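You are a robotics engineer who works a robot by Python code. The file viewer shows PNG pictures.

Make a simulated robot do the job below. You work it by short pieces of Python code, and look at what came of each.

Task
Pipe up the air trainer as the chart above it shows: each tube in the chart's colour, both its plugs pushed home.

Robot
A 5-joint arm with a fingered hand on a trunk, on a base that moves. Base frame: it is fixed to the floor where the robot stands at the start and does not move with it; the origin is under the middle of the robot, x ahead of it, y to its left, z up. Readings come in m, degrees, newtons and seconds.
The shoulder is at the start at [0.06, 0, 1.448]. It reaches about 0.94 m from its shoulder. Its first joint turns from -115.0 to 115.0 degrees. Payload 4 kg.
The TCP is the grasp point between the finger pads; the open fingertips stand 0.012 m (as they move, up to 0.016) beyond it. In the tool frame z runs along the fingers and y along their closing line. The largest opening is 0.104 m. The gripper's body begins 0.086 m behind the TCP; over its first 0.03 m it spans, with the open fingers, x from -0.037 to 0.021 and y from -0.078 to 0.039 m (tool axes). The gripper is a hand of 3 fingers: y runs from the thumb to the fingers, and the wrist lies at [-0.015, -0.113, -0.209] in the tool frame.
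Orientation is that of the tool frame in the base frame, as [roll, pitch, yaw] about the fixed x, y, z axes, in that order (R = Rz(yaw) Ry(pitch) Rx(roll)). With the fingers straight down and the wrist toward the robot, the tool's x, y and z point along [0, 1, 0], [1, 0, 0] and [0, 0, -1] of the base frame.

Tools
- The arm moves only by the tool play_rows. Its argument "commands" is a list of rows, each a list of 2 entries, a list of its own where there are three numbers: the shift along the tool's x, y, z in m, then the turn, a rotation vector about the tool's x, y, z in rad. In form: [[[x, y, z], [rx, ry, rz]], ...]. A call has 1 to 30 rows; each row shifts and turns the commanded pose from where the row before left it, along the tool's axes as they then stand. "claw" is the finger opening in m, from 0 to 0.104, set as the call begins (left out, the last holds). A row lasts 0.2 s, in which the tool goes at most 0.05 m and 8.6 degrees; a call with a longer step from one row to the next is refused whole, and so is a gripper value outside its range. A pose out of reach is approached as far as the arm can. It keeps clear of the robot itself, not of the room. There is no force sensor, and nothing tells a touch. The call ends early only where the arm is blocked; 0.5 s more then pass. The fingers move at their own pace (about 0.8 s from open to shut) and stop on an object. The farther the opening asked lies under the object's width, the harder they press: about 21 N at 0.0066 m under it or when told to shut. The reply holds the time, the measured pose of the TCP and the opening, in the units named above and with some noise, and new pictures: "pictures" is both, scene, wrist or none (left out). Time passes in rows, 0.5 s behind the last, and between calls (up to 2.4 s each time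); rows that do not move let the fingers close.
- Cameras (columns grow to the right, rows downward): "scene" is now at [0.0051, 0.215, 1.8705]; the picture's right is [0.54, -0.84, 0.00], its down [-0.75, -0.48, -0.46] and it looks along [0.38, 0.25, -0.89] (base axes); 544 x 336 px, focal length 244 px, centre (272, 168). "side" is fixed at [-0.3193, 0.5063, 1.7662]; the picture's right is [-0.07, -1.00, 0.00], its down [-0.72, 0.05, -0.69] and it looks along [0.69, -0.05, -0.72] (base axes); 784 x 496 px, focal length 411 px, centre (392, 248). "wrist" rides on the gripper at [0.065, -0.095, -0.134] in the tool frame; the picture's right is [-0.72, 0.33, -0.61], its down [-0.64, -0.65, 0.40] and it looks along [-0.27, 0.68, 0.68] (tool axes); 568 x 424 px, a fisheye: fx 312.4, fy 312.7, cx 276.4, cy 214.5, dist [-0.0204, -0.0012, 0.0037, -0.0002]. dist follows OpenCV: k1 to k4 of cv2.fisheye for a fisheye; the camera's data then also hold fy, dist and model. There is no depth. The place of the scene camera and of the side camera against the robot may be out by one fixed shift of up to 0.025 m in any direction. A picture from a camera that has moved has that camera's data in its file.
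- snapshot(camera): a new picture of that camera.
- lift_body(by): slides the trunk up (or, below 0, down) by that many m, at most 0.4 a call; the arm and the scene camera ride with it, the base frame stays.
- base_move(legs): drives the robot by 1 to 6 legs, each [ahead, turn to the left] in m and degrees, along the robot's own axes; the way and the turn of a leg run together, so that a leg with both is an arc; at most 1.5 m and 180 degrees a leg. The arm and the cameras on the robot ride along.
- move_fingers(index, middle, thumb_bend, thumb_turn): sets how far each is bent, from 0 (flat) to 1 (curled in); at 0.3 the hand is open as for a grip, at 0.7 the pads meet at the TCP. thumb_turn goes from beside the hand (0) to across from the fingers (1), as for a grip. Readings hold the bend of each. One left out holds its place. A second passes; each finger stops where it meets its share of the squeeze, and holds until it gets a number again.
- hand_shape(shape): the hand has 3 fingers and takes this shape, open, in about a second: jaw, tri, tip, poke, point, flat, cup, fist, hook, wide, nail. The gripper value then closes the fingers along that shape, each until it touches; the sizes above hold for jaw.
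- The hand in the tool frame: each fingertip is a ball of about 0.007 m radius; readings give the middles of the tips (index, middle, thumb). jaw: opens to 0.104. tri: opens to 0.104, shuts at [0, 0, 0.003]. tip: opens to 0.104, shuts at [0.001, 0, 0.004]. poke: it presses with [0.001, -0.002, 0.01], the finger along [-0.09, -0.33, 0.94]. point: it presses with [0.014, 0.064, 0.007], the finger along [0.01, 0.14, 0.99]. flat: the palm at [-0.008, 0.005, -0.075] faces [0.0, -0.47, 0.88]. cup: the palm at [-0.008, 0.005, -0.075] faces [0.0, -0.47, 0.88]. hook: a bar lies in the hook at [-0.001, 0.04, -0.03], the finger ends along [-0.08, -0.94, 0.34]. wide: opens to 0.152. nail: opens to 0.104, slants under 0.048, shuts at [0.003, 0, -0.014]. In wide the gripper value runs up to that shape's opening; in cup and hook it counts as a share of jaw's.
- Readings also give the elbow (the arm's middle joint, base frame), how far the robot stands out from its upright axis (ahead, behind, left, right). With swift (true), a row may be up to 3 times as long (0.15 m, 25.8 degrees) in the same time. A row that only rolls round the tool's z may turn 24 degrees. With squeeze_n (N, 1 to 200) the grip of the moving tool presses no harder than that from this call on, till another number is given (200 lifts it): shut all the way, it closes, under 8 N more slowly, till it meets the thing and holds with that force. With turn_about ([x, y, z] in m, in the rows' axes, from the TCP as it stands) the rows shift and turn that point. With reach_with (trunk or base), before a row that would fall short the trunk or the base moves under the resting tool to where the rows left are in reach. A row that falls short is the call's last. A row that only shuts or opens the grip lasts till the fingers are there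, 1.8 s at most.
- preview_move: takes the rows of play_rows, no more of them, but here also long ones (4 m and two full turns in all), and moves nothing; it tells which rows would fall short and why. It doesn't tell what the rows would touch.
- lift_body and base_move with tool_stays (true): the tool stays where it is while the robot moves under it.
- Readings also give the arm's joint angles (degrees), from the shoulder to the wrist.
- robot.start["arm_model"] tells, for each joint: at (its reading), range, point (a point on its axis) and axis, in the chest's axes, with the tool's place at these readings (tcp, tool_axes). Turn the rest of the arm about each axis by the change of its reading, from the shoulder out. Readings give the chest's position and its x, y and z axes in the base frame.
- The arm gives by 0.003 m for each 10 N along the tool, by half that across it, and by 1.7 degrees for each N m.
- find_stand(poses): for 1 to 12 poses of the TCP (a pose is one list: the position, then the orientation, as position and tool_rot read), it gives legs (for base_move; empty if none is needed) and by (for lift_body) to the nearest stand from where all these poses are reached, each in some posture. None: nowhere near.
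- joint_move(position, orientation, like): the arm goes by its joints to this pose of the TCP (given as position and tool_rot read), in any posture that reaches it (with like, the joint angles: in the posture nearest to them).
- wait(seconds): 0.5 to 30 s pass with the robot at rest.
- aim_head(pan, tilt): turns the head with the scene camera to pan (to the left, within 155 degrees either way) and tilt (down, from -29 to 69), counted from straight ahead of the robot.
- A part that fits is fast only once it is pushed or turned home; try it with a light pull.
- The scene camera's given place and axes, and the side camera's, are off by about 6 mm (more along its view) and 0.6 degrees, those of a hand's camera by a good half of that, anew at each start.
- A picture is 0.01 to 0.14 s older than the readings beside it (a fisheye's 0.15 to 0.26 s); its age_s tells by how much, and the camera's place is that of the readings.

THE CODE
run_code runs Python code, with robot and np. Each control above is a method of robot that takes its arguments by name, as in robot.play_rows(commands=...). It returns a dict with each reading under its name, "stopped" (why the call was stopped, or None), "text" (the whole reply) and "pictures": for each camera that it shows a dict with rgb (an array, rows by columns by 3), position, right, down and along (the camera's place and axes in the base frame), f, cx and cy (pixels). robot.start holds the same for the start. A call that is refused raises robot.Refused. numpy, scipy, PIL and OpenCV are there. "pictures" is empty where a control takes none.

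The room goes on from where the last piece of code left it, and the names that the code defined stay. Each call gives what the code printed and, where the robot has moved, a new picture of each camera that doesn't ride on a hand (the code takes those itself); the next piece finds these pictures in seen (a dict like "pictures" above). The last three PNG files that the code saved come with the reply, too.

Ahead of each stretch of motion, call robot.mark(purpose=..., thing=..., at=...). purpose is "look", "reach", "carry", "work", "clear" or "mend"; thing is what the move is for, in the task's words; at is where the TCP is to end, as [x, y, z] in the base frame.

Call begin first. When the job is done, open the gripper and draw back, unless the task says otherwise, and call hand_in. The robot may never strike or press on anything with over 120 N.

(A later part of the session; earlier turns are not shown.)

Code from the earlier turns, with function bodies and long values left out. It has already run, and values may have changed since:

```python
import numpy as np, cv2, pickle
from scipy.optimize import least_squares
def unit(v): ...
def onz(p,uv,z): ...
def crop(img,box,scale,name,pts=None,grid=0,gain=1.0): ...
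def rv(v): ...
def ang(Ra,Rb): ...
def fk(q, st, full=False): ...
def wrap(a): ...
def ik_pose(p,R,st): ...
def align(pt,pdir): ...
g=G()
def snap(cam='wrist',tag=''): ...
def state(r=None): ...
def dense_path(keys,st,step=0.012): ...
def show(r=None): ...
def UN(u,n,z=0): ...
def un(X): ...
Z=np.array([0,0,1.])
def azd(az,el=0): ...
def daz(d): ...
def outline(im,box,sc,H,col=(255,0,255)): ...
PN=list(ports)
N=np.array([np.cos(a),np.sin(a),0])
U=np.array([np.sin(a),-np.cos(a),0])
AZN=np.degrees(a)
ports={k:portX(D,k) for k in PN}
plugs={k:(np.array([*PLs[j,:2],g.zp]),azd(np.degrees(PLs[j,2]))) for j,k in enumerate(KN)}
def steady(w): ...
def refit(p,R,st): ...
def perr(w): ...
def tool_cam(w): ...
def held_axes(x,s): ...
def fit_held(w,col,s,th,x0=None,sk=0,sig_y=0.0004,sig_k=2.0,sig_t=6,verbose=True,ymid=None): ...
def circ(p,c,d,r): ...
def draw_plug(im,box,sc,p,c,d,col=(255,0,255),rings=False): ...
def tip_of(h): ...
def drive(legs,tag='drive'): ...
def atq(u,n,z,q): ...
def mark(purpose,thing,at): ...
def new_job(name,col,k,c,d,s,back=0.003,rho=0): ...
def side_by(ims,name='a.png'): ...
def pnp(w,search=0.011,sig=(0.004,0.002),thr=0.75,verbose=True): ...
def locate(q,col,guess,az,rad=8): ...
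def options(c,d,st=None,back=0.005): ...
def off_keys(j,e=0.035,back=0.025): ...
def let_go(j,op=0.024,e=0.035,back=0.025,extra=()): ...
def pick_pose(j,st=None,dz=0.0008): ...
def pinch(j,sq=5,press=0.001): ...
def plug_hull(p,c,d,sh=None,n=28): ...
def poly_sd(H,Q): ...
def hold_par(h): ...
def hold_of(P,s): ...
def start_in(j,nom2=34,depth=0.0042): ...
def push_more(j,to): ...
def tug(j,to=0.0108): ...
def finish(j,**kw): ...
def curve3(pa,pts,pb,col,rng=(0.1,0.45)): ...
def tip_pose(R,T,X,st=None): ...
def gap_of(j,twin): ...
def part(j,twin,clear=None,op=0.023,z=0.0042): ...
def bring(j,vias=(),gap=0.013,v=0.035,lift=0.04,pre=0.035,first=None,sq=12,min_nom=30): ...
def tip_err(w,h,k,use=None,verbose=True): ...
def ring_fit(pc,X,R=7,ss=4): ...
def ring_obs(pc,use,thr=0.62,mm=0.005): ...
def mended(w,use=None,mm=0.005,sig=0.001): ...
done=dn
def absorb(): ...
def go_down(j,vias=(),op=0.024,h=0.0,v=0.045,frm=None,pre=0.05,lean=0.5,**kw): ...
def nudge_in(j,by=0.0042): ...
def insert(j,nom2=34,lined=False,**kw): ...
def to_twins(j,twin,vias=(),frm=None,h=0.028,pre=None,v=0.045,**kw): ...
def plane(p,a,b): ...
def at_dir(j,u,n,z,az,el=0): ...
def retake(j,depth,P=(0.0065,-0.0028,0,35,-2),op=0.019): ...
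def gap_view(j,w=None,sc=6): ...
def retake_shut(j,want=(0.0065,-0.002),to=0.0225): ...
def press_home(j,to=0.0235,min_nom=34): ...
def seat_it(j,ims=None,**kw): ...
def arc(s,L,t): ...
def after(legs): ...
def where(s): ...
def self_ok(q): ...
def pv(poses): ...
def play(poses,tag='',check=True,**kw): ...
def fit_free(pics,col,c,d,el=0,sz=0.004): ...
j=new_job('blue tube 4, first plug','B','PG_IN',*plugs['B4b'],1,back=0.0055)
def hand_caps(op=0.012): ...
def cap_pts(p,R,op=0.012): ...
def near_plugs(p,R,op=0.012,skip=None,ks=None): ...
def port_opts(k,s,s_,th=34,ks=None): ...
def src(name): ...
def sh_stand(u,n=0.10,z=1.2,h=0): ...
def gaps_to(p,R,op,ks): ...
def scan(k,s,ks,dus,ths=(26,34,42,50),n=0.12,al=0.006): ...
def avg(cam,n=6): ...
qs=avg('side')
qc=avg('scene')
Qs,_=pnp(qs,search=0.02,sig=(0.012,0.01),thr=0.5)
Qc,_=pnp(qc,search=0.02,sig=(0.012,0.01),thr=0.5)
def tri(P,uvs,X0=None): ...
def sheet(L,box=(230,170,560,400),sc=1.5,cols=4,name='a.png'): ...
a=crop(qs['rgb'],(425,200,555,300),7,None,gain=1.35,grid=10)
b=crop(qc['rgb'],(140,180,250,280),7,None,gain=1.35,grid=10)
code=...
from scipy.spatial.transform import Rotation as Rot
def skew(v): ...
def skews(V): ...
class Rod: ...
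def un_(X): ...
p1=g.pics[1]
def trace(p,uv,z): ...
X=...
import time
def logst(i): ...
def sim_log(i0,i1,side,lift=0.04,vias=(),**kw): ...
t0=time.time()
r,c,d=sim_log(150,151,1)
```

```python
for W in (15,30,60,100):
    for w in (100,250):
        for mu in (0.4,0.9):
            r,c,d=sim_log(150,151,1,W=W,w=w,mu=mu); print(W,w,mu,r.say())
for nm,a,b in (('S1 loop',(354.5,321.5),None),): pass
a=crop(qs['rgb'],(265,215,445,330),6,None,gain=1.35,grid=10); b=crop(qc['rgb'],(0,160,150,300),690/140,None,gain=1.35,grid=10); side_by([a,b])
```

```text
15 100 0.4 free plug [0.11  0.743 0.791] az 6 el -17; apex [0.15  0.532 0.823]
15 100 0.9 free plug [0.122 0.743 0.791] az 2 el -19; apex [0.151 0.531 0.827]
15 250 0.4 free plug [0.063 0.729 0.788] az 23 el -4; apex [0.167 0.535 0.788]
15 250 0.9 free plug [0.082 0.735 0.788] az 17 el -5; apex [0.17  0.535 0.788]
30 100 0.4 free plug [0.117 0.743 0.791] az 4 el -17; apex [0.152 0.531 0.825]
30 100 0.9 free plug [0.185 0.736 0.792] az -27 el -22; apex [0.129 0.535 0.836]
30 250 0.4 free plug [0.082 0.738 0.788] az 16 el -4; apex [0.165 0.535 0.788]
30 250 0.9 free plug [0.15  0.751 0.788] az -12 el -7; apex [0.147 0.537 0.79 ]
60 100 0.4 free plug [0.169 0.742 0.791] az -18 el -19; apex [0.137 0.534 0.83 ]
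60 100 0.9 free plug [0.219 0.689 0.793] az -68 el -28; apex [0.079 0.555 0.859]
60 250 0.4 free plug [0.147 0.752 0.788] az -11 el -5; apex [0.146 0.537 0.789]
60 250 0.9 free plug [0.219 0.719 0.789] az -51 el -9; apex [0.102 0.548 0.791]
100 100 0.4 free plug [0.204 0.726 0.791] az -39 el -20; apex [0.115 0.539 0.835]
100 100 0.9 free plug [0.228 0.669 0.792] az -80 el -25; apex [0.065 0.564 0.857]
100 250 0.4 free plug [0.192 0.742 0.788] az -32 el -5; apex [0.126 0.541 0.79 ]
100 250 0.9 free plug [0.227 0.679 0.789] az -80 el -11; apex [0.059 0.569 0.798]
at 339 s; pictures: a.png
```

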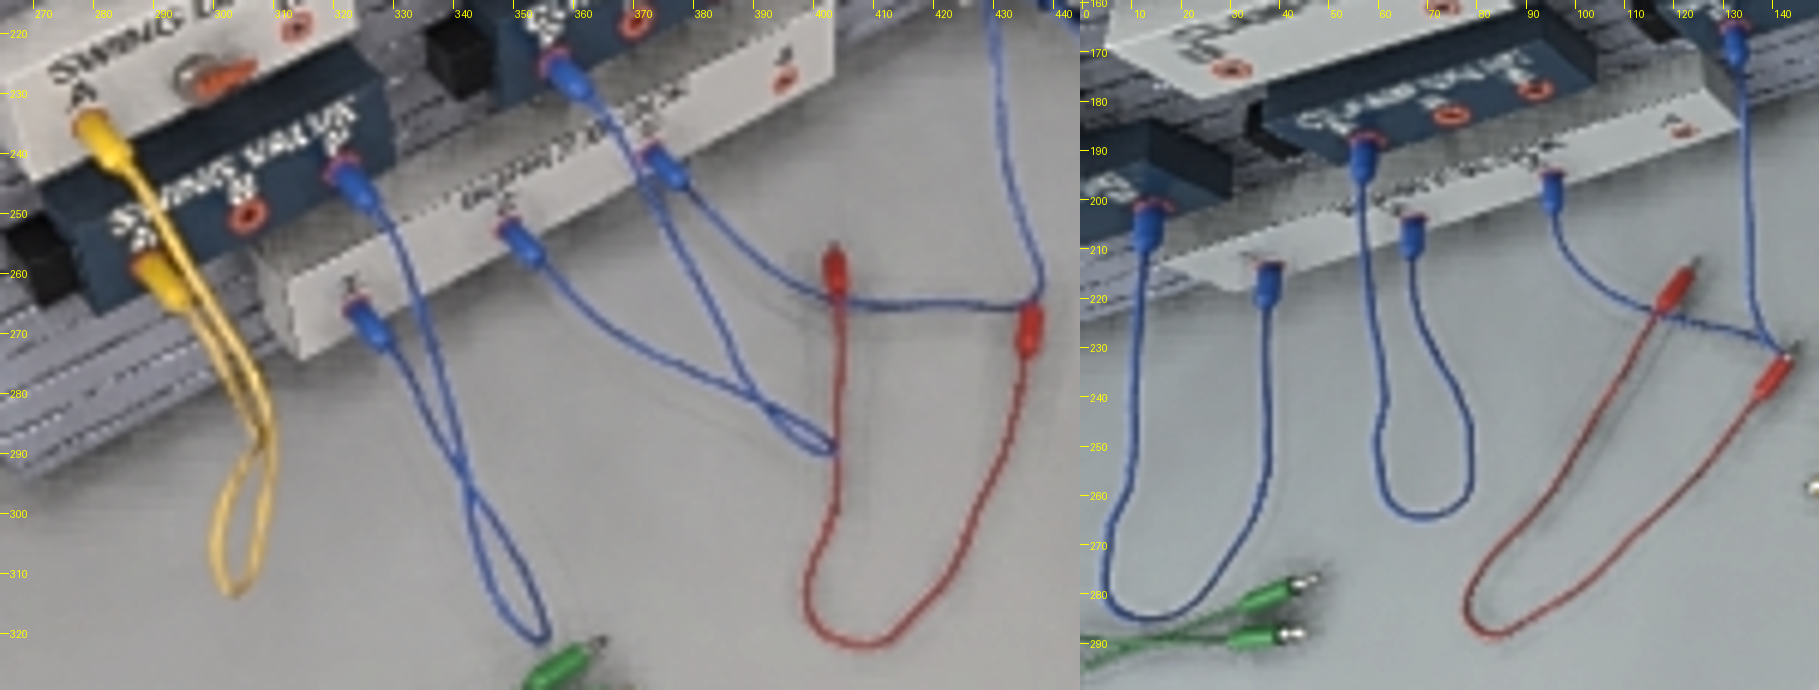

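```python
def sim_keys(ids,side,free=None,**kw):
    a=g.log[ids[0]][2]; st=logst(ids[-1]); tilt=np.degrees(np.arcsin(np.clip(a[1][2,0],-1,1))); h=hold_of([0.0055,-0.003,0,tilt,0],1)
    c=a[0]+a[1]@h[0]; d=a[1]@h[1]; d[2]=0; c[2]=g.zp; r=Rod(c,unit(d),side,L=0.43,**kw); r.move(r.x0,r.R0)
    if free is not None: set_free(r,*free)
    P=[a]; out=['%s az %.0f'%(np.round(un(c),3),daz(d))]
    for i in ids[1:]:
        b=g.log[i][2]; P=dense_path([P[-1],b],st,0.01); r.follow(P,h); out.append(r.say())
    return r,out
def set_free(r,c,d):
    X=r.nodes(); a0,b0=X[-3],X[-1]; a1,b1=c-d*r.TAIL,c+d*(0.032-r.TAIL)
    for f in np.linspace(0,1,13)[1:]: r.goal=(a0+f*(a1-a0),b0+f*(b1-b0)); r.move(r.x0,r.R0)
    r.goal=None; r.move(r.x0,r.R0)
for i in (117,118,119,120,121,124,71,72,73): print(i,g.log[i][0],np.round(un(g.log[i][2][0]),3))
for W,w,mu in ((30,150,0.9),(60,150,0.9),(100,150,0.6),(100,150,1.0),(200,150,0.6)):
    r,o=sim_keys([117,118,119,120,121,124],1,W=W,w=w,mu=mu); print(W,w,mu,o[0]); [print('    ',x) for x in o[3:]]
side_by([crop(g.pics[i]['rgb'],(240,220,420,440),4,None,gain=1.35,grid=10) for i in (179,184)])
```

```text
117 close blue tube 3, first plug [-0.563  0.518  0.773]
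118 draw out [-0.645  0.615  0.895]
119 draw out [-0.65   0.59   0.985]
120 carry high [-0.339  0.543  1.11 ]
121 before S1 [-0.277  0.721  0.824]
124 wait [-0.274  0.74   0.829]
71 close blue tube 1, first plug [-0.185  0.716  0.773]
72 before S3 [-0.093  0.724  0.828]
73 before VV_P [0.079 0.721 0.924]
30 150 0.9 [-0.565  0.519  0.787] az 66
     free plug [-0.316  0.499  0.882] az 40 el -51; apex [-0.208  0.379  1.043]
     free plug [-0.195  0.694  0.788] az -24 el -4; apex [-0.309  0.507  0.786]
     free plug [-0.216  0.712  0.787] az -43 el 2; apex [-0.326  0.529  0.801]
60 150 0.9 [-0.565  0.519  0.787] az 66
     free plug [-0.298  0.479  0.837] az 42 el -65; apex [-0.211  0.386  1.026]
     free plug [-0.169  0.55   0.787] az -86 el -2; apex [-0.392  0.545  0.784]
     free plug [-0.176  0.582  0.787] az -104 el 1; apex [-0.384  0.574  0.798]
100 150 0.6 [-0.565  0.519  0.787] az 66
     free plug [-0.289  0.471  0.803] az 44 el -74; apex [-0.216  0.397  1.005]
     free plug [-0.194  0.486  0.787] az -110 el -0; apex [-0.406  0.56   0.782]
     free plug [-0.181  0.516  0.787] az -122 el 1; apex [-0.381  0.569  0.805]
100 150 1.0 [-0.565  0.519  0.787] az 66
     free plug [-0.289  0.471  0.803] az 44 el -74; apex [-0.216  0.397  1.005]
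     free plug [-0.239  0.49   0.787] az -116 el -0; apex [-0.433  0.601  0.782]
     free plug [-0.221  0.514  0.787] az -135 el 1; apex [-0.404  0.603  0.798]
200 150 0.6 [-0.565  0.519  0.787] az 66
     free plug [-0.367  0.495  0.798] az 61 el -58; apex [-0.246  0.412  0.973]
     free plug [-0.323  0.504  0.787] az 141 el -5; apex [-0.147  0.591  0.792]
     free plug [-0.308  0.486  0.787] az 125 el 0; apex [-0.122  0.608  0.802]
at 339 s; pictures: a.png
```

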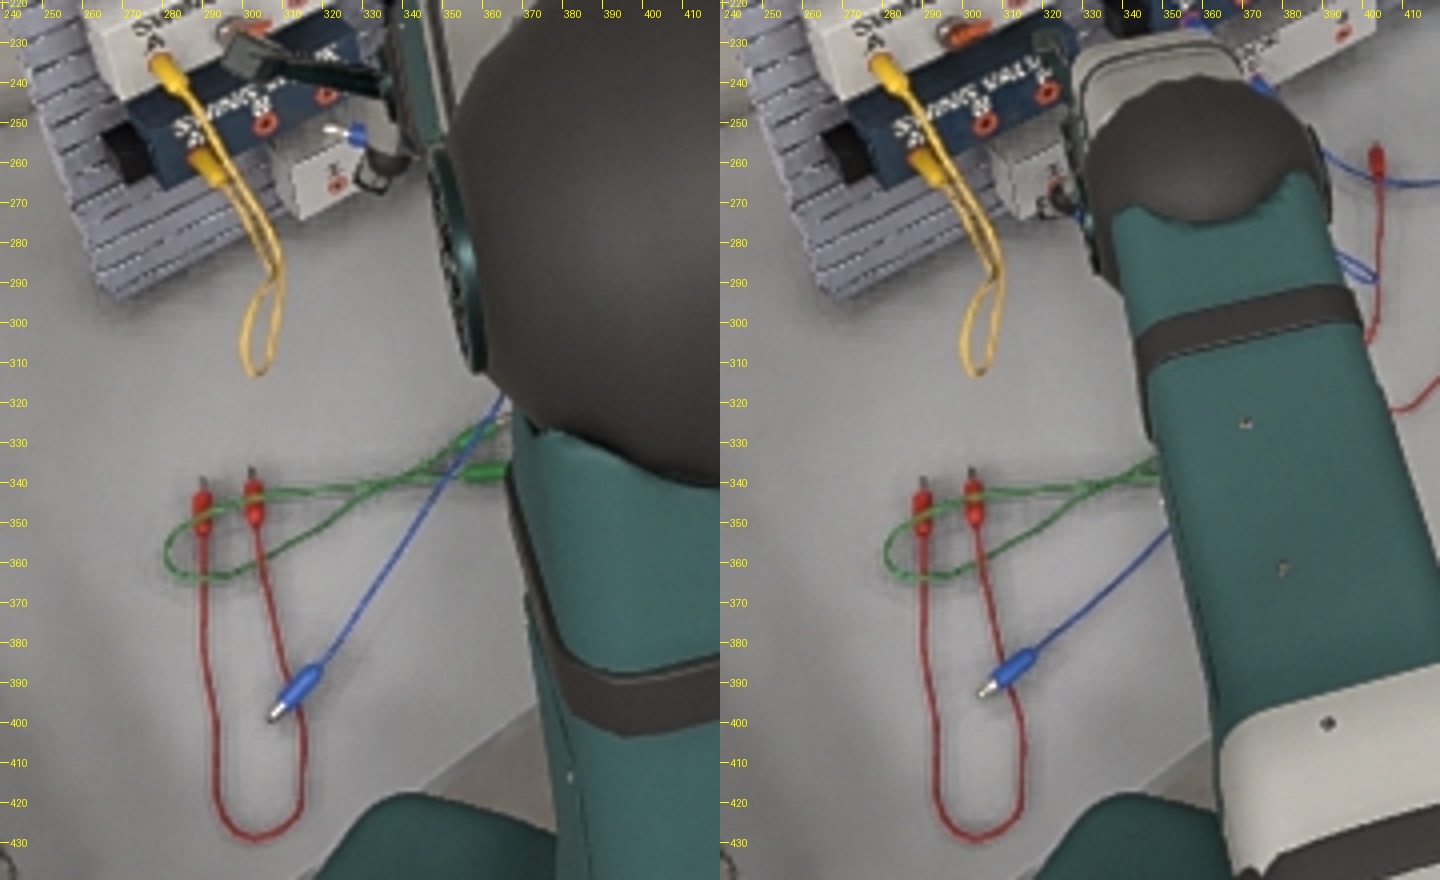

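```python
B4a=locate(Qs,'B',plugs['B4a'][0],12); G2a=fit_free([Qc],'G',*plugs['G2a'],sz=0.0002); G2b=fit_free([Qc],'G',*plugs['G2b'],sz=0.0002)
for u,n in ((-0.14,0.135),(-0.17,0.135),(-0.2,0.135)):
    s_=sh_stand(u,n,h=-80); print(u,n)
    for nm,P in (('B4a',B4a),('G2a',plugs['G2a']),('G2b',plugs['G2b'])): print(' ',nm,end=''); options(*P,s_)
    for k in ('S4','VV_A','VP_IN'): port_opts(k,1,s_)
print([(np.round(un(np.array([*state(l[1])[:2],0]))[:2],3),round(wrap(state(l[1])[2]-AZN))) for l in g.log if l[0]=='drive'])
print({k:v for k,v in g.last.items() if 'out' in k or 'base' in k})
```

```text
B [0.2276 0.7218 0.7868] az 14.8 rms 0.43 n 24
free fit [0.1679 0.5735 0.7869] az 26.5 el 0.9 [24] rms 0.35 sd [0.7 0.8 0.2 3.3 9.1]
free fit [0.195  0.6024 0.7868] az 30.2 el 2.6 [24] rms 0.37 sd [0.7 0.8 0.2 3.3 9.8]
-0.14 0.135
  B4a  s 1 tilt 39.5 [-45.  77.  80. -29.  54.] [0.003 7.    0.032 2.   ]
  G2a  s 1 tilt 20.8 [-41.  64. 110. -36.  32.] [0.006 3.    0.171 4.   ]
  G2b  s 1 tilt 16.2 [-41.  65. 101. -27.  26.] [0.007 3.    0.134 4.   ]
   S4 s 1 rho 34 [-65.  62.  91.   0.  95.] [ 0.04   6.     0.008 19.   ] [] | open []
   VV_A s 1 rho 27 [-52.  55.  84.  11.  81.] [ 0.139  2.     0.008 19.   ] [] | open []
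   VP_IN s 1 rho 31 [-59.  40.  93.  18.  88.] [0.232 2.    0.01  3.   ] [] | open []
-0.17 0.135
  B4a  s 1 tilt 36.3 [-43.  78.  75. -23.  51.] [0.004 7.    0.031 2.   ]
  G2a  s 1 tilt 18.6 [-39.  65. 106. -32.  29.] [0.007 3.    0.17  4.   ]
  G2b  s 1 tilt 14.3 [-39.  66.  97. -23.  23.] [0.007 3.    0.134 4.   ]
   S4 s 1 rho 33 [-62.  62.  89.   1.  92.] [ 0.041  2.     0.008 19.   ] [] | open []
   VV_A s 1 rho 26 [-50.  56.  81.  12.  78.] [ 0.14   2.     0.008 19.   ] [] | open []
   VP_IN s 1 rho 30 [-56.  42.  90.  19.  85.] [0.233 2.    0.01  3.   ] [] | open []
-0.2 0.135
  B4a  s 1 tilt 33.6 [-41.  80.  69. -17.  48.] [0.005 7.    0.031 2.   ]
  G2a  s 1 tilt 16.6 [-37.  65. 102. -27.  26.] [0.007 3.    0.169 4.   ]
  G2b  s 1 tilt 12.5 [-37.  68.  92. -19.  20.] [0.007 3.    0.133 4.   ]
   S4 s 1 rho 32 [-60.  63.  87.   1.  89.] [ 0.041  2.     0.008 19.   ] [] | open []
   VV_A s 1 rho 24 [-48.  58.  77.  13.  76.] [ 0.141  2.     0.008 19.   ] [] | open []
   VP_IN s 1 rho 28 [-54.  43.  88.  19.  83.] [0.234 2.    0.01  3.   ] [] | open []
[(array([-0.566,  0.037]), -70), (array([-0.451,  0.077]), -70), (array([-0.568,  0.037]), -70), (array([-0.169,  0.082]), -35), (array([0.473, 0.022]), -54)]
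{"joints allow a turn about the tool's z of": [0.0, 0.0], 'stands out': [0.286, 0.286, 0.788, 0.326]}
at 339 s; pictures: none, as the robot has not moved
```

```python
code='''
def legs_to(goal,x0,s0=None,wt=1e-5):
    s0=state() if s0 is None else s0
    def end(x):
        s=s0
        for L,t in x.reshape(-1,2): s=arc(s,L,t)
        return s
    def f(x):
        s=end(x); X=x.reshape(-1,2); return np.r_[(s[:2]-goal[:2])*1e3,wrap(s[2]-goal[2])*0.3,X[:,0]*3,X[:,1]*0.02]
    x=least_squares(f,np.array(x0,float).ravel(),x_scale=np.tile([0.01,1],len(x0))).x; legs=[[round(float(a),3),round(float(b),1)] for a,b in x.reshape(-1,2)]
    s=s0; P=[]
    for L,t in legs:
        for f_ in (.25,.5,.75,1): z=arc(s,L*f_,t*f_); P.append((*np.round(un(np.array([z[0],z[1],0]))[:2],2),round(wrap(z[2]-AZN))))
        s=z
    print(legs,where(s)); print('  ',[tuple(float(a) for a in p) for p in P]); return legs
'''
open('lib49.py','w').write(code); exec(code)
legs=legs_to(sh_stand(-0.135,0.125,h=-85),[[-0.3,-60],[-0.4,30]])
st=state(); K=off_keys(j)
for k in K: print(np.round(un(k[0]),3),np.round(ik_pose(*k,st)[0]))
s1=after(legs); jb=new_job('blue tube 4, second plug','B','S4',*B4a,1,back=0.0055); p,R,q=pick_pose(jb,s1); print(q,jb.th)
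qd=np.array([-68,40,112,0,85.]); pd,Rd=fk(qd,st); print(un(pd),un(fk(qd,s1)[0]))
```

```text
[[-0.234, -66.7], [-0.468, 35.5]] base [-0.196  0.12 ] heading -86 shoulder [-0.136  0.125]
   [(0.42, -0.0, -71.0), (0.36, -0.01, -88.0), (0.31, -0.01, -104.0), (0.25, 0.01, -121.0), (0.15, 0.07, -112.0), (0.04, 0.1, -103.0), (-0.08, 0.12, -94.0), (-0.2, 0.12, -86.0)]
[0.153 0.752 0.83 ] [-82.  81.  48.  22. 144.]
[0.168 0.748 0.84 ] [-81.  77.  54.  19. 143.]
[0.182 0.727 0.849] [-81.  72.  65.  14. 143.]
[-51.2709  77.8901  78.2904 -28.9752  55.0996] 40.78661586630677
[0.3526 0.6008 0.9368] [0.0002 0.6765 0.9368]
at 339 s; pictures: none, as the robot has not moved
```

```python
st=state(); qd=np.array([-73,35,125,-8,85.]); hold=atq(0.37,0.505,1.03,qd); print(np.round(ik_pose(*hold,st)[0]))
mid=atq(0.25,0.64,0.95,np.array([-78,60,85,5,120.]))
w=let_go(j,extra=[mid,hold])
mark('reach',jb.name,pick_pose(jb,after(legs))[0]); r=drive(legs); show()
```

```text
[-69.  16. 132.   4.  85.]
let go 16 min clearance table 0.020 panel 0.006
base [-0.1888  0.1325] -86.7175437448129 shoulder [-0.1289  0.1359  1.2002] tcp [-0.0134  0.5962  1.0303]
t 348.9 tcp unz [-0.0135  0.5965  1.0317] err mm (u,n,z) [-0.   0.3  1.4] rot err [-0.07 -0.03  0.05] w 0.0248 q [-68.6  16.5 131.6   3.7  85.1] chest [  0.0051   0.2306 -52.9215   1.2002]
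at 349 s; pictures: scene, side
```

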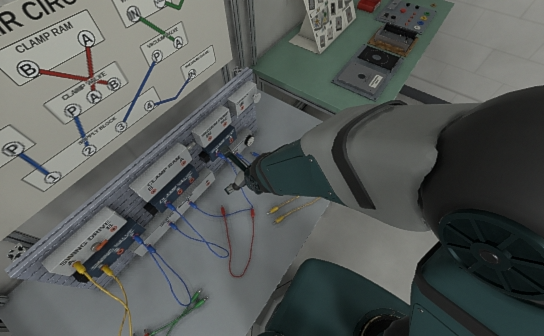

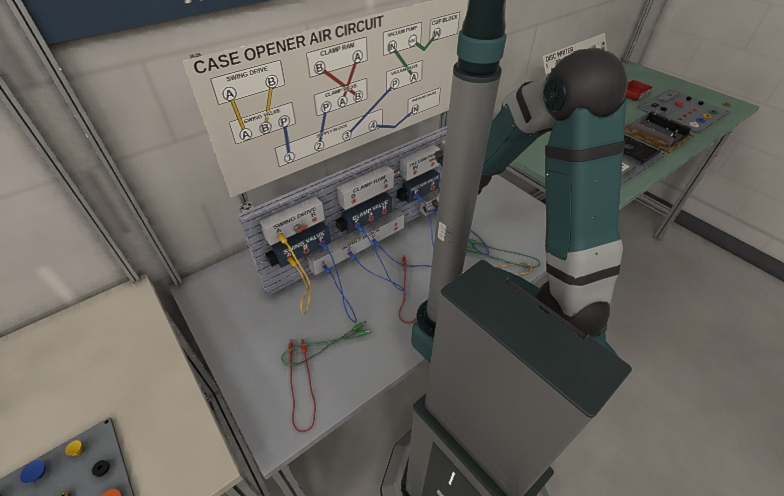

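```python
print(src('steady')[1]); print(src('perr')[1])
w=steady(snap()); print(perr(w),w.get('age_s')); pc=mended(w,mm=0.014,sig=0.006); print(pc['seen'],np.round(1e3*un(pc['shift']),1))
im=crop(w['rgb'],(0,0,568,424),2,None,gain=1.3)
for k in PN: 
    try: outline(im,(0,0,568,424),2,circ(pc,ports[k],N,0.00875),(0,255,0))
    except Exception as e: pass
draw_plug(im,(0,0,568,424),2,pc,*B4a); im.save('a.png')
```

```text
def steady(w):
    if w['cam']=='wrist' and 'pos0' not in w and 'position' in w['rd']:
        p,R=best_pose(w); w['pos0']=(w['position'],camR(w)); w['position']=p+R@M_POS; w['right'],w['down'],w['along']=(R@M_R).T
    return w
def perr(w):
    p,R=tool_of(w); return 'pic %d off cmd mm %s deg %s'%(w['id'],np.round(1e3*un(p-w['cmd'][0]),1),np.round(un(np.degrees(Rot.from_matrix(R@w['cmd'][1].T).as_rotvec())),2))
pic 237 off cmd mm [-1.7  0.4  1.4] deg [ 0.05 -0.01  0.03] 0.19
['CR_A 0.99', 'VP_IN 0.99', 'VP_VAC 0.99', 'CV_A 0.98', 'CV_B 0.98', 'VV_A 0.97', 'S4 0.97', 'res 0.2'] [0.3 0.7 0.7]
at 349 s; pictures: a.png
```

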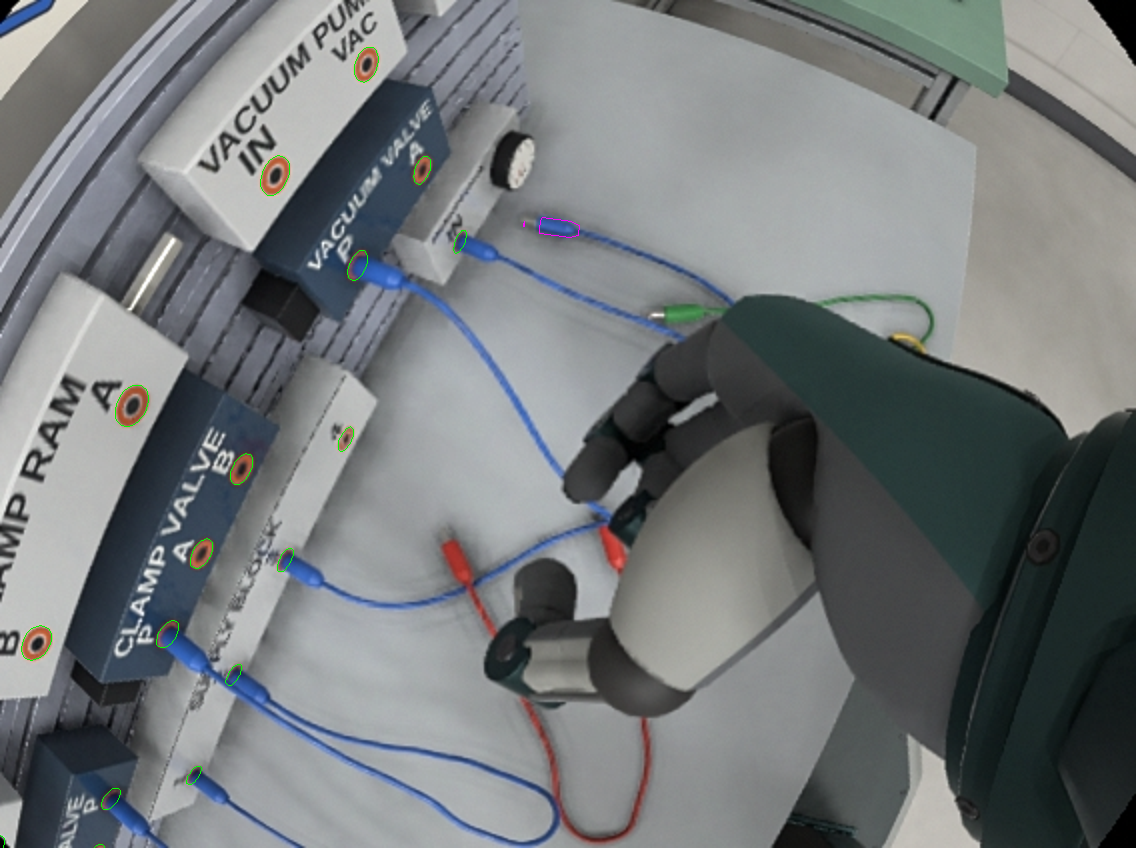

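```python
g.sh=pc['shift']; print(absorb())
B4a=fit_free([Qs,pc],'B',*B4a,sz=0.002); print(np.degrees(np.arcsin(B4a[1][2])))
d=azd(daz(B4a[1])); c=B4a[0].copy(); c[2]=g.zp
j=new_job('blue tube 4, second plug','B','S4',c,d,1,back=0.0055); options(c,d); p,R,q=pick_pose(j); print(near_plugs(p,R,0.023))
```

```text
world shifted by mm [-0.3 -0.7  0. ] total [ 0.6 -1.9  0. ]
[0.0003 0.0007 0.    ]
free fit [0.2286 0.7254 0.7852] az 9.3 el 0.1 [24, 50] rms 0.34 sd [1.1 0.6 1.7 4.  6. ]
0.13716597002465408
  s 1 tilt 52.9 [-53.  81.  81. -43.  65.] [-0.002  7.     0.032  2.   ]
[]
at 349 s; pictures: none, as the robot has not moved
```

```python
r_=fit_free([Qs,pc],'B',c,azd(12),sz=0.0002); c=r_[0].copy(); c[2]=g.zp
j=new_job('blue tube 4, second plug','B','S4',c,azd(14.5),1,back=0.0055); options(j.c,j.d)
w=go_down(j,vias=[(0.15,0.62,0.975,0.5)],op=0.023,lean=0.7)
```

```text
free fit [0.2277 0.7249 0.7868] az 10.0 el 1.1 [24, 51] rms 0.35 sd [0.3 0.3 0.2 3.5 5.4]
  s 1 tilt 41.6 [-53.  77.  81. -32.  56.] [0.003 7.    0.028 2.   ]
tilt 41.5 q [-53.  77.  81. -32.  56.] clear [0.001 7.    0.029 2.   ]
16 min clearance table 0.001 panel 0.029
pic 238 off cmd mm [-2.6 -0.9  1.3] deg [-0.09  0.12  0.2 ]
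ports ['res 0.0'] true-read mm [0.  0.  0.7]
plug [0.2301 0.7253 0.7868] az 0.7 n 148 rms 0.49 moved [2.4 0.4 0. ]
in tool: along 6.5 up -2.8 y 5.1 tilt 41.4 skew 14.0
at 353 s; pictures: scene, side, a.png
```

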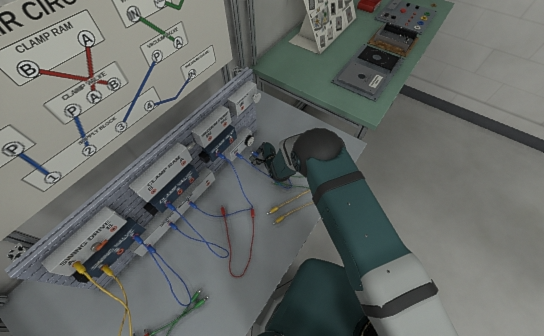

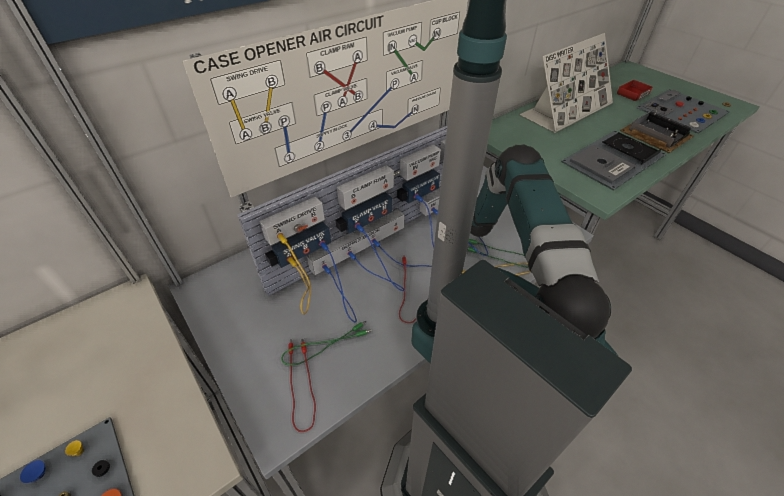

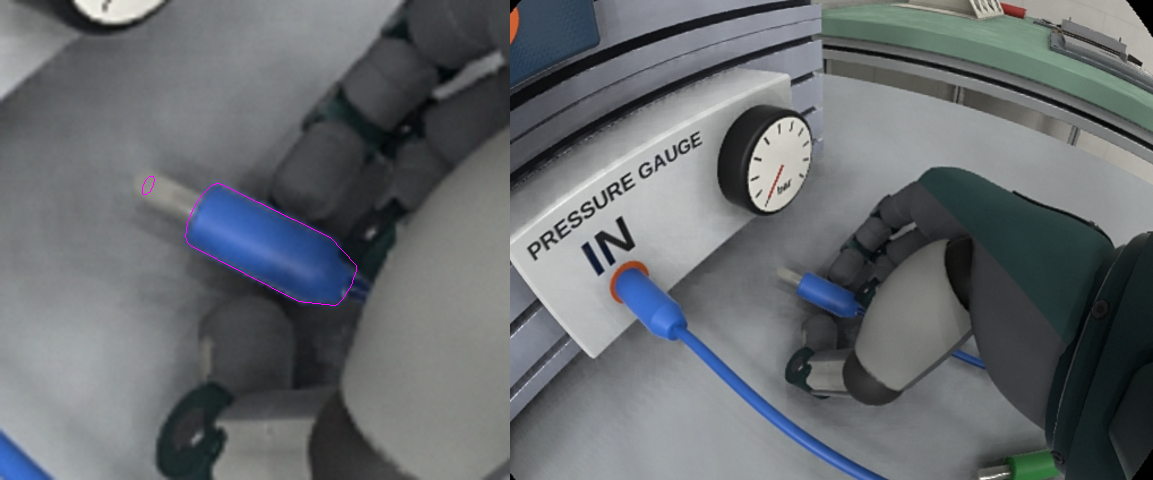

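```python
print(src('fit_held')[1]); print(src('best_pose')[1]); show()
r_=fit_free([j.pc],'B',j.fit[0],j.fit[1],sz=0.002)
pinch(j); show()
```

```text
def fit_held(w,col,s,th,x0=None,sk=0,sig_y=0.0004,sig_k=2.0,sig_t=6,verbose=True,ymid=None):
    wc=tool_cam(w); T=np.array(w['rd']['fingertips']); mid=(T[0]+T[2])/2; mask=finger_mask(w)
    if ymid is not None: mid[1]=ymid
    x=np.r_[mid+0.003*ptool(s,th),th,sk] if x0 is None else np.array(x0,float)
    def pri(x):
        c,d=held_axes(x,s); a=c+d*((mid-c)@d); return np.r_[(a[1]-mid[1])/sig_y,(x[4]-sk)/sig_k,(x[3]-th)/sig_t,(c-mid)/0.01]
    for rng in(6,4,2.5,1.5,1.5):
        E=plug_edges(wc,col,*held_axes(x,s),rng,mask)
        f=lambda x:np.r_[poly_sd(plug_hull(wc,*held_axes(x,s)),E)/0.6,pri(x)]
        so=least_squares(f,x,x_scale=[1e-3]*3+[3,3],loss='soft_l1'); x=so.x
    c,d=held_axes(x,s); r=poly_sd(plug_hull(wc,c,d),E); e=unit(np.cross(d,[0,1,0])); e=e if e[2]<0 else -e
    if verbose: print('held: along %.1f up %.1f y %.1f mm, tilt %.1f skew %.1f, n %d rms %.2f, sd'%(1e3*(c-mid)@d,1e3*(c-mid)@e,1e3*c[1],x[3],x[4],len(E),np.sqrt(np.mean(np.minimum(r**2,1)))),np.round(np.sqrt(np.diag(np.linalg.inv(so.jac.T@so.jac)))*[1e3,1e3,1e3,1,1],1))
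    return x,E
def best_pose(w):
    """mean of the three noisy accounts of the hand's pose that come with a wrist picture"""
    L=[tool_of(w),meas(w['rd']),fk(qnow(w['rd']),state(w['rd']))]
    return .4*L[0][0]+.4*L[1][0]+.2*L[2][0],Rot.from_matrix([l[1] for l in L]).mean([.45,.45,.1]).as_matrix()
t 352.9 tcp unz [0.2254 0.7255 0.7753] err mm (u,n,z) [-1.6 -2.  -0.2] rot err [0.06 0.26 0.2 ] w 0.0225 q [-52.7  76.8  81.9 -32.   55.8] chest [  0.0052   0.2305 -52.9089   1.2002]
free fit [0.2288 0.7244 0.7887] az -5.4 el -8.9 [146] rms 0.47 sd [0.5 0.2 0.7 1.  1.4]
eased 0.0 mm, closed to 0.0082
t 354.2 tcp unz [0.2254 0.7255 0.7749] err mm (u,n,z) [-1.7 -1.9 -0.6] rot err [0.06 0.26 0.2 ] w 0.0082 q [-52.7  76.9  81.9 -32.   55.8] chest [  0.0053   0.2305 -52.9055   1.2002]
at 354 s; pictures: scene, side
```

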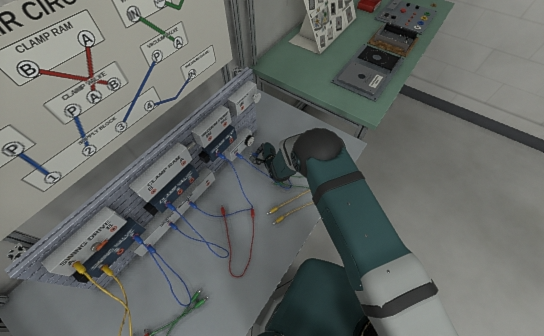

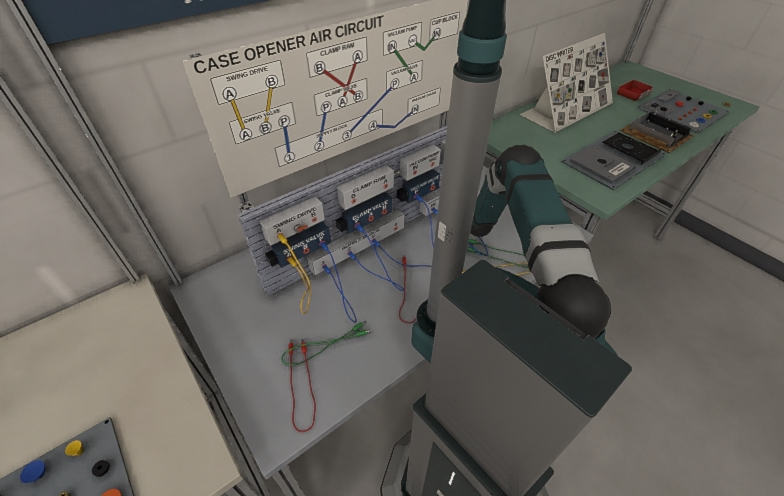

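```python
code='''
def held_free(j,name='a.png',sks=(-2,6,12)):
    """held plug with its skew left free"""
    w=steady(snap(tag=j.name)); j.w=w; best=None; P=hold_par(j.h)
    for sk in sks:
        h=hold_of([*P[:4],sk],j.s); x0=np.r_[h[0],P[3],sk]
        x,E=fit_held(w,j.col,j.s,x0[3],x0=x0,ymid=0.0001,sig_y=0.0006,sk=sk,sig_k=8.0,sig_t=10,verbose=False)
        r=np.minimum(poly_sd(plug_hull(tool_cam(w),*held_axes(x,j.s)),E)**2,1) if len(E) else np.ones(1); sc=(1-np.minimum(r/0.5,1)).sum()
        if best is None or sc>best[0]+1: best=(sc,x,len(E),np.sqrt(r.mean()))
    h=held_axes(best[1],j.s); P=hold_par(h); print('held: along %.1f up %.1f y %.1f tilt %.1f skew %.1f'%(*(1e3*P[:3]),*P[3:]),'n %d rms %.2f w %.4f'%(*best[2:],g.last['grip_width']))
    box=(190,185,350,345); im=crop(w['rgb'],box,4,None,gain=1.4); im2=im.copy(); draw_plug(im,box,4,tool_cam(w),*h); side_by([im,im2],name); return h
'''
open('lib50.py','w').write(code); exec(code)
h_=held_free(j); print([ (l[0],l[1]['grip_width']) for l in g.log if l[0].startswith('close')], g.last['fingertips'])
```

```text
held: along 5.5 up -2.6 y 0.1 tilt 36.6 skew 1.9 n 119 rms 0.23 w 0.0082
[('close Y1a', 0.0105), ('close SV_A', 0.0083), ('close yellow tube, second plug', 0.0058), ('close blue tube 1, first plug', 0.0129), ('close blue tube 1, first plug', 0.0163), ('close blue tube 1, second plug', 0.0125), ('close blue tube 2, first plug', 0.0154), ('close blue tube 2, second plug', 0.0139), ('close blue tube 3, first plug', 0.0081), ('close blue tube 3, second plug', 0.0141), ('close blue tube 4, first plug', 0.012), ('close blue tube 4, second plug', 0.0082)] [[0.0039, 0.0097, -0.0134], [-0.0097, -0.0032, -0.0513], [0.0024, -0.0145, -0.015]]
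at 354 s; pictures: a.png
```

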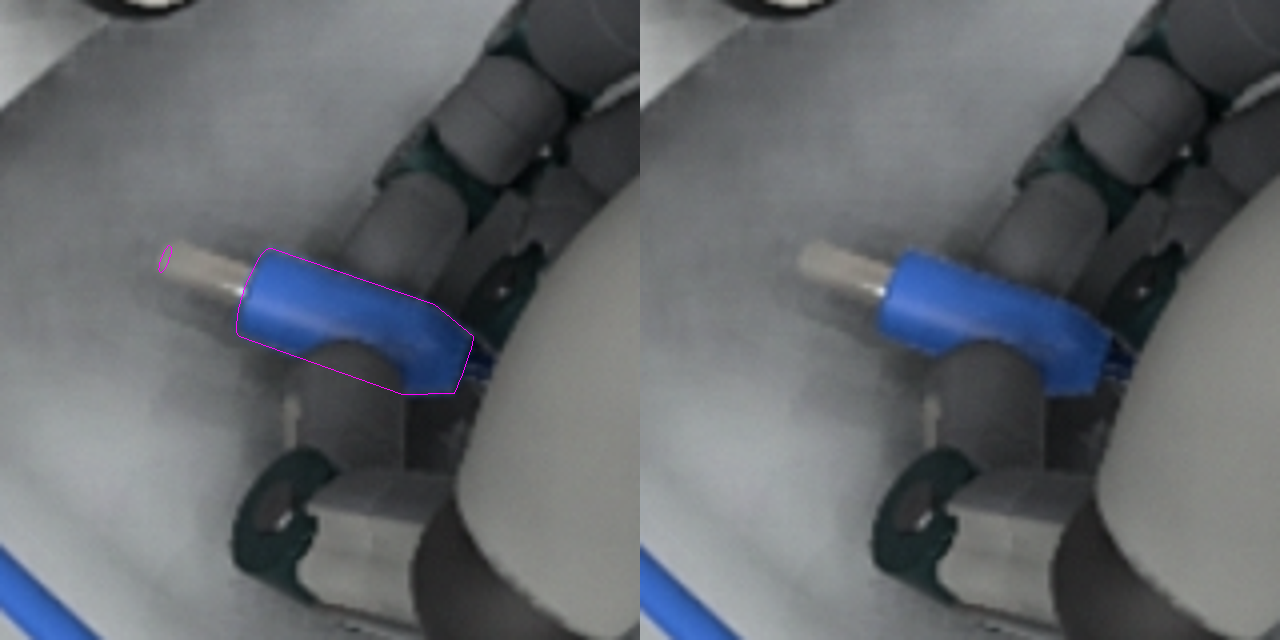

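```python
j.h=h_
w=bring(j,first=Z*0.045-N*0.02,vias=[(0.17,0.62,0.885,0.3),(0.065,0.575,0.905,0.6),(-0.018,0.615,0.875,0.9)],pre=0.03,min_nom=30,sq=12)
```

```text
20 min clearance table 0.009 panel 0.034 q [-72.  59. 102. -11.  95.]
t 358.8 tcp unz [-0.0075  0.7256  0.8271] err mm (u,n,z) [-1.4  1.3 -0.9] rot err [ 0.24 -0.11 -0.  ] w 0.006 q [-72.   59.1 101.6 -11.8  95.4] chest [  0.0052   0.2305 -52.9089   1.2002]
held: along 5.1 up -3.1 y 0.4 tilt 35.4 skew -2.3 n 109 rms 0.27 w 0.0060
   pic 240 tip-port mm [ -3.8 -12.4   0.1] cmd [ -1.2 -13.3  -0.7] az 2.9 el 3.6 ['CV_B 0.98', 'S4 0.99', 'res 0.2'] true-read [-0.  -0.3  0.3]
at 359 s; pictures: scene, side, a.png
```

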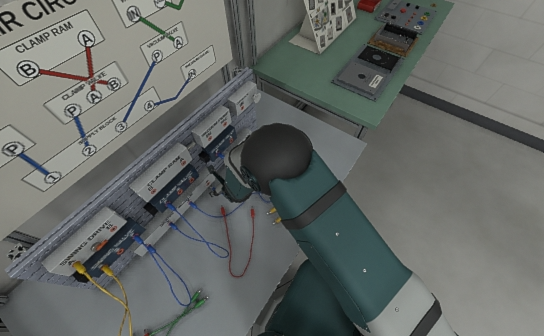

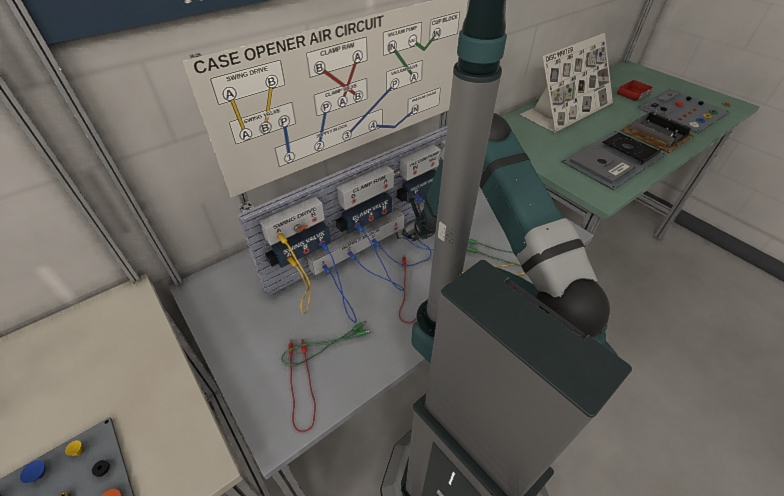

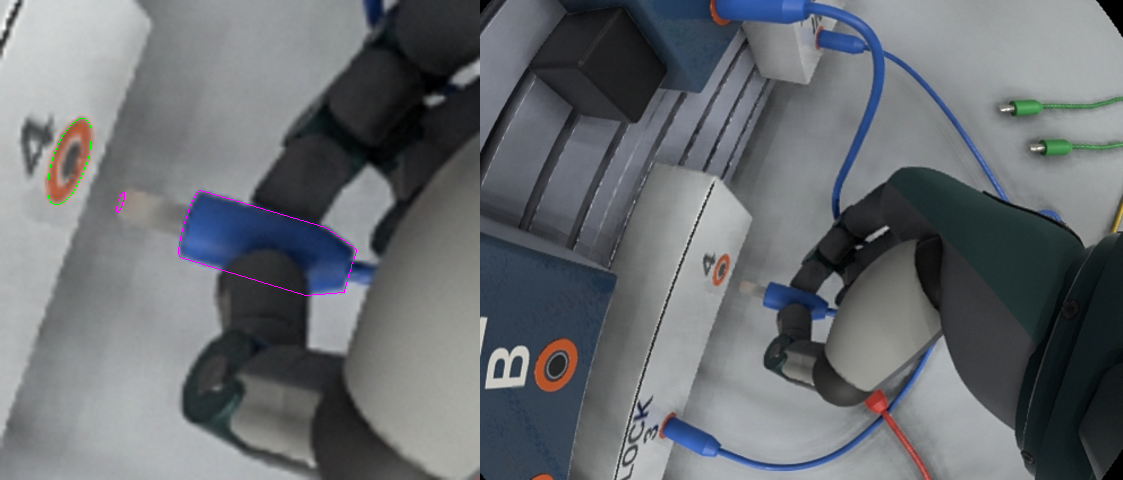

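```python
ok=insert(j,min_nom=29); print(ok)
```

```text
min clearance table 0.036 panel 0.027
held: along 5.1 up -3.1 y 0.3 tilt 35.4 skew -2.2 n 110 rms 0.27 w 0.0060
   pic 241 tip-port mm [-0.7 -2.9  0.5] cmd [ 2.1 -4.  -0.6] az 0.1 el -0.2 ['CV_B 0.98', 'S4 0.91', 'res 0.2'] true-read [-0.8  0.9  1.3]
off [ 2.7  0.  -1.1]
min clearance table 0.037 panel 0.019
pic 242 S4 depth 4.3 mm az 0.5 el -1.0 off [ 0.1 -0.1] n 111 rms 0.28 sd [0.1 0.3 0.9]
    ['S4 0.73', 'res 0.1'] in tool: along 4.9 up -3.4 y 0.4 tilt 36.3 skew -2.1
off [ 2.  -0.  -2.4]
   behind cmd 7.6 mm, w 0.0059
pic 243 S4 depth 14.1 mm az 0.2 el 6.7 off [ 1.1 -0.2] n 113 rms 0.34 sd [0.1 0.3 1.2]
    ['S4 0.66', 'res 0.1'] in tool: along 2.0 up -3.6 y 0.9 tilt 31.2 skew -6.5
   ahead of cmd 1.6 mm, w 0.0047
pic 244 S4 depth 14.0 mm az -1.8 el 5.9 off [ 0.5 -0.3] n 109 rms 0.25 sd [0.1 0.3 1.4]
    ['S4 0.68', 'res 0.1'] in tool: along 4.7 up -4.7 y 1.7 tilt 30.7 skew -4.2
HOME S4
True
at 366 s; pictures: scene, side, a.png
```

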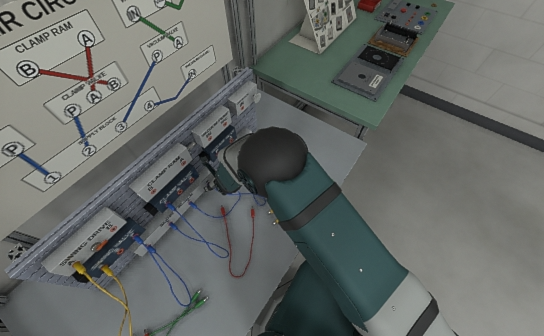

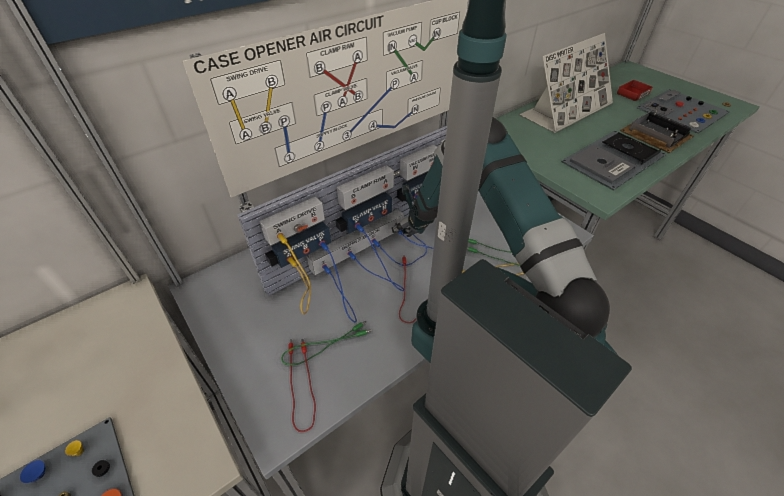

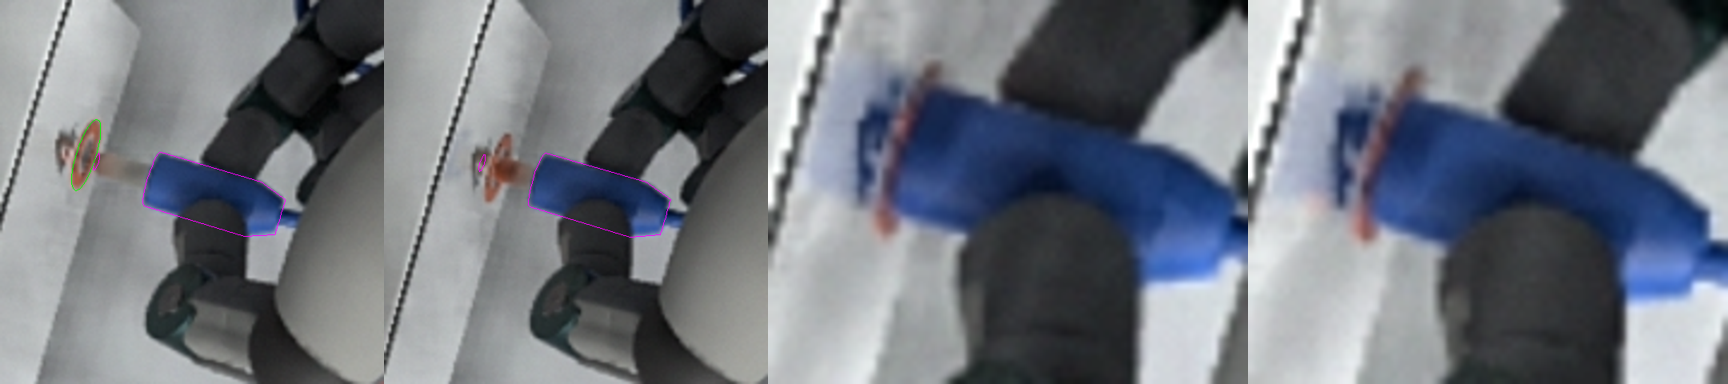

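```python
w=j.w; tc=tool_cam(w); ims=[]; box=(200,170,420,380)
for th in (24,34,44):
    h=hold_of([0.0055,-0.003,0,th,0],-1); im=crop(g.pics[240]['rgb'],box,2.6,None,gain=1.4); draw_plug(im,box,2.6,tc,*h)
    for gp,col in ((0.004,(0,255,0)),(-0.014,(255,255,0))): outline(im,box,2.6,circ(tc,tip_of(h)+gp*h[1],h[1],0.00875),col)
    ims.append(im)
side_by(ims)
s_=sh_stand(0.0,0.135,h=-85)
for k,ks in (('VV_A',None),('VP_IN',list(done)+['VV_A']),('VP_VAC',list(done)+['VV_A','VP_IN']),('VP_VAC',list(done)+['VV_A','VP_IN','CB_IN']),('CB_IN',list(done)+['VV_A','VP_IN']),('CB_IN',list(done)+['VV_A','VP_IN','VP_VAC'])):
    for s in (1,-1): port_opts(k,s,s_,34,ks)
```

```text
VV_A s 1 rho 34 [-69.  49.  96.   7.  94.] [ 0.135  6.     0.009 19.   ] [] | open []
   VV_A s -1 rho -48 [ -75.   50.   92.   11. -124.] [0.128 2.    0.004 7.   ] ['VV_P plug m3 -4', 'VV_P tube i3 -4 @49'] | open ['VV_P plug m3 -4', 'VV_P tube i3 -5 @49']
   VP_IN s 1 rho 38 [-76.  36. 101.  17. 102.] [0.227 6.    0.01  3.   ] [] | open []
   VP_IN s -1 rho -44 [ -82.   38.   95.   21. -116.] [0.225 2.    0.004 7.   ] [] | open []
   VP_VAC s 1 rho 34 [-70.  38.  98.  17.  95.] [0.23 6.   0.01 3.  ] [] | open []
   VP_VAC s -1 rho -47 [ -75.   39.   93.   21. -123.] [0.223 2.    0.004 7.   ] ['VP_IN plug m3 -4', 'VP_IN tube i3 -4 @49'] | open ['VP_IN plug m3 -4', 'VP_IN tube i3 -5 @49']
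   VP_VAC s 1 rho 34 [-70.  38.  98.  17.  95.] [0.23 6.   0.01 3.  ] [] | open []
   VP_VAC s -1 rho -47 [ -75.   39.   93.   21. -123.] [0.223 2.    0.004 7.   ] ['VP_IN plug m3 -4', 'VP_IN tube i3 -4 @49'] | open ['VP_IN plug m3 -4', 'VP_IN tube i3 -5 @49']
   CB_IN s 1 rho 30 [-62.  41.  92.  19.  87.] [0.232 2.    0.01  3.   ] [] | open []
   CB_IN s -1 rho -51 [ -68.   42.   89.   22. -131.] [0.221 2.    0.004 7.   ] [] | open []
   CB_IN s 1 rho 30 [-62.  41.  92.  19.  87.] [0.232 2.    0.01  3.   ] [] | open []
   CB_IN s -1 rho -51 [ -68.   42.   89.   22. -131.] [0.221 2.    0.004 7.   ] ['VP_VAC plug back2 1', 'VP_VAC tube back2 5 @33'] | open ['VP_VAC plug back2 1', 'VP_VAC tube back2 5 @33']
at 366 s; pictures: a.png
```

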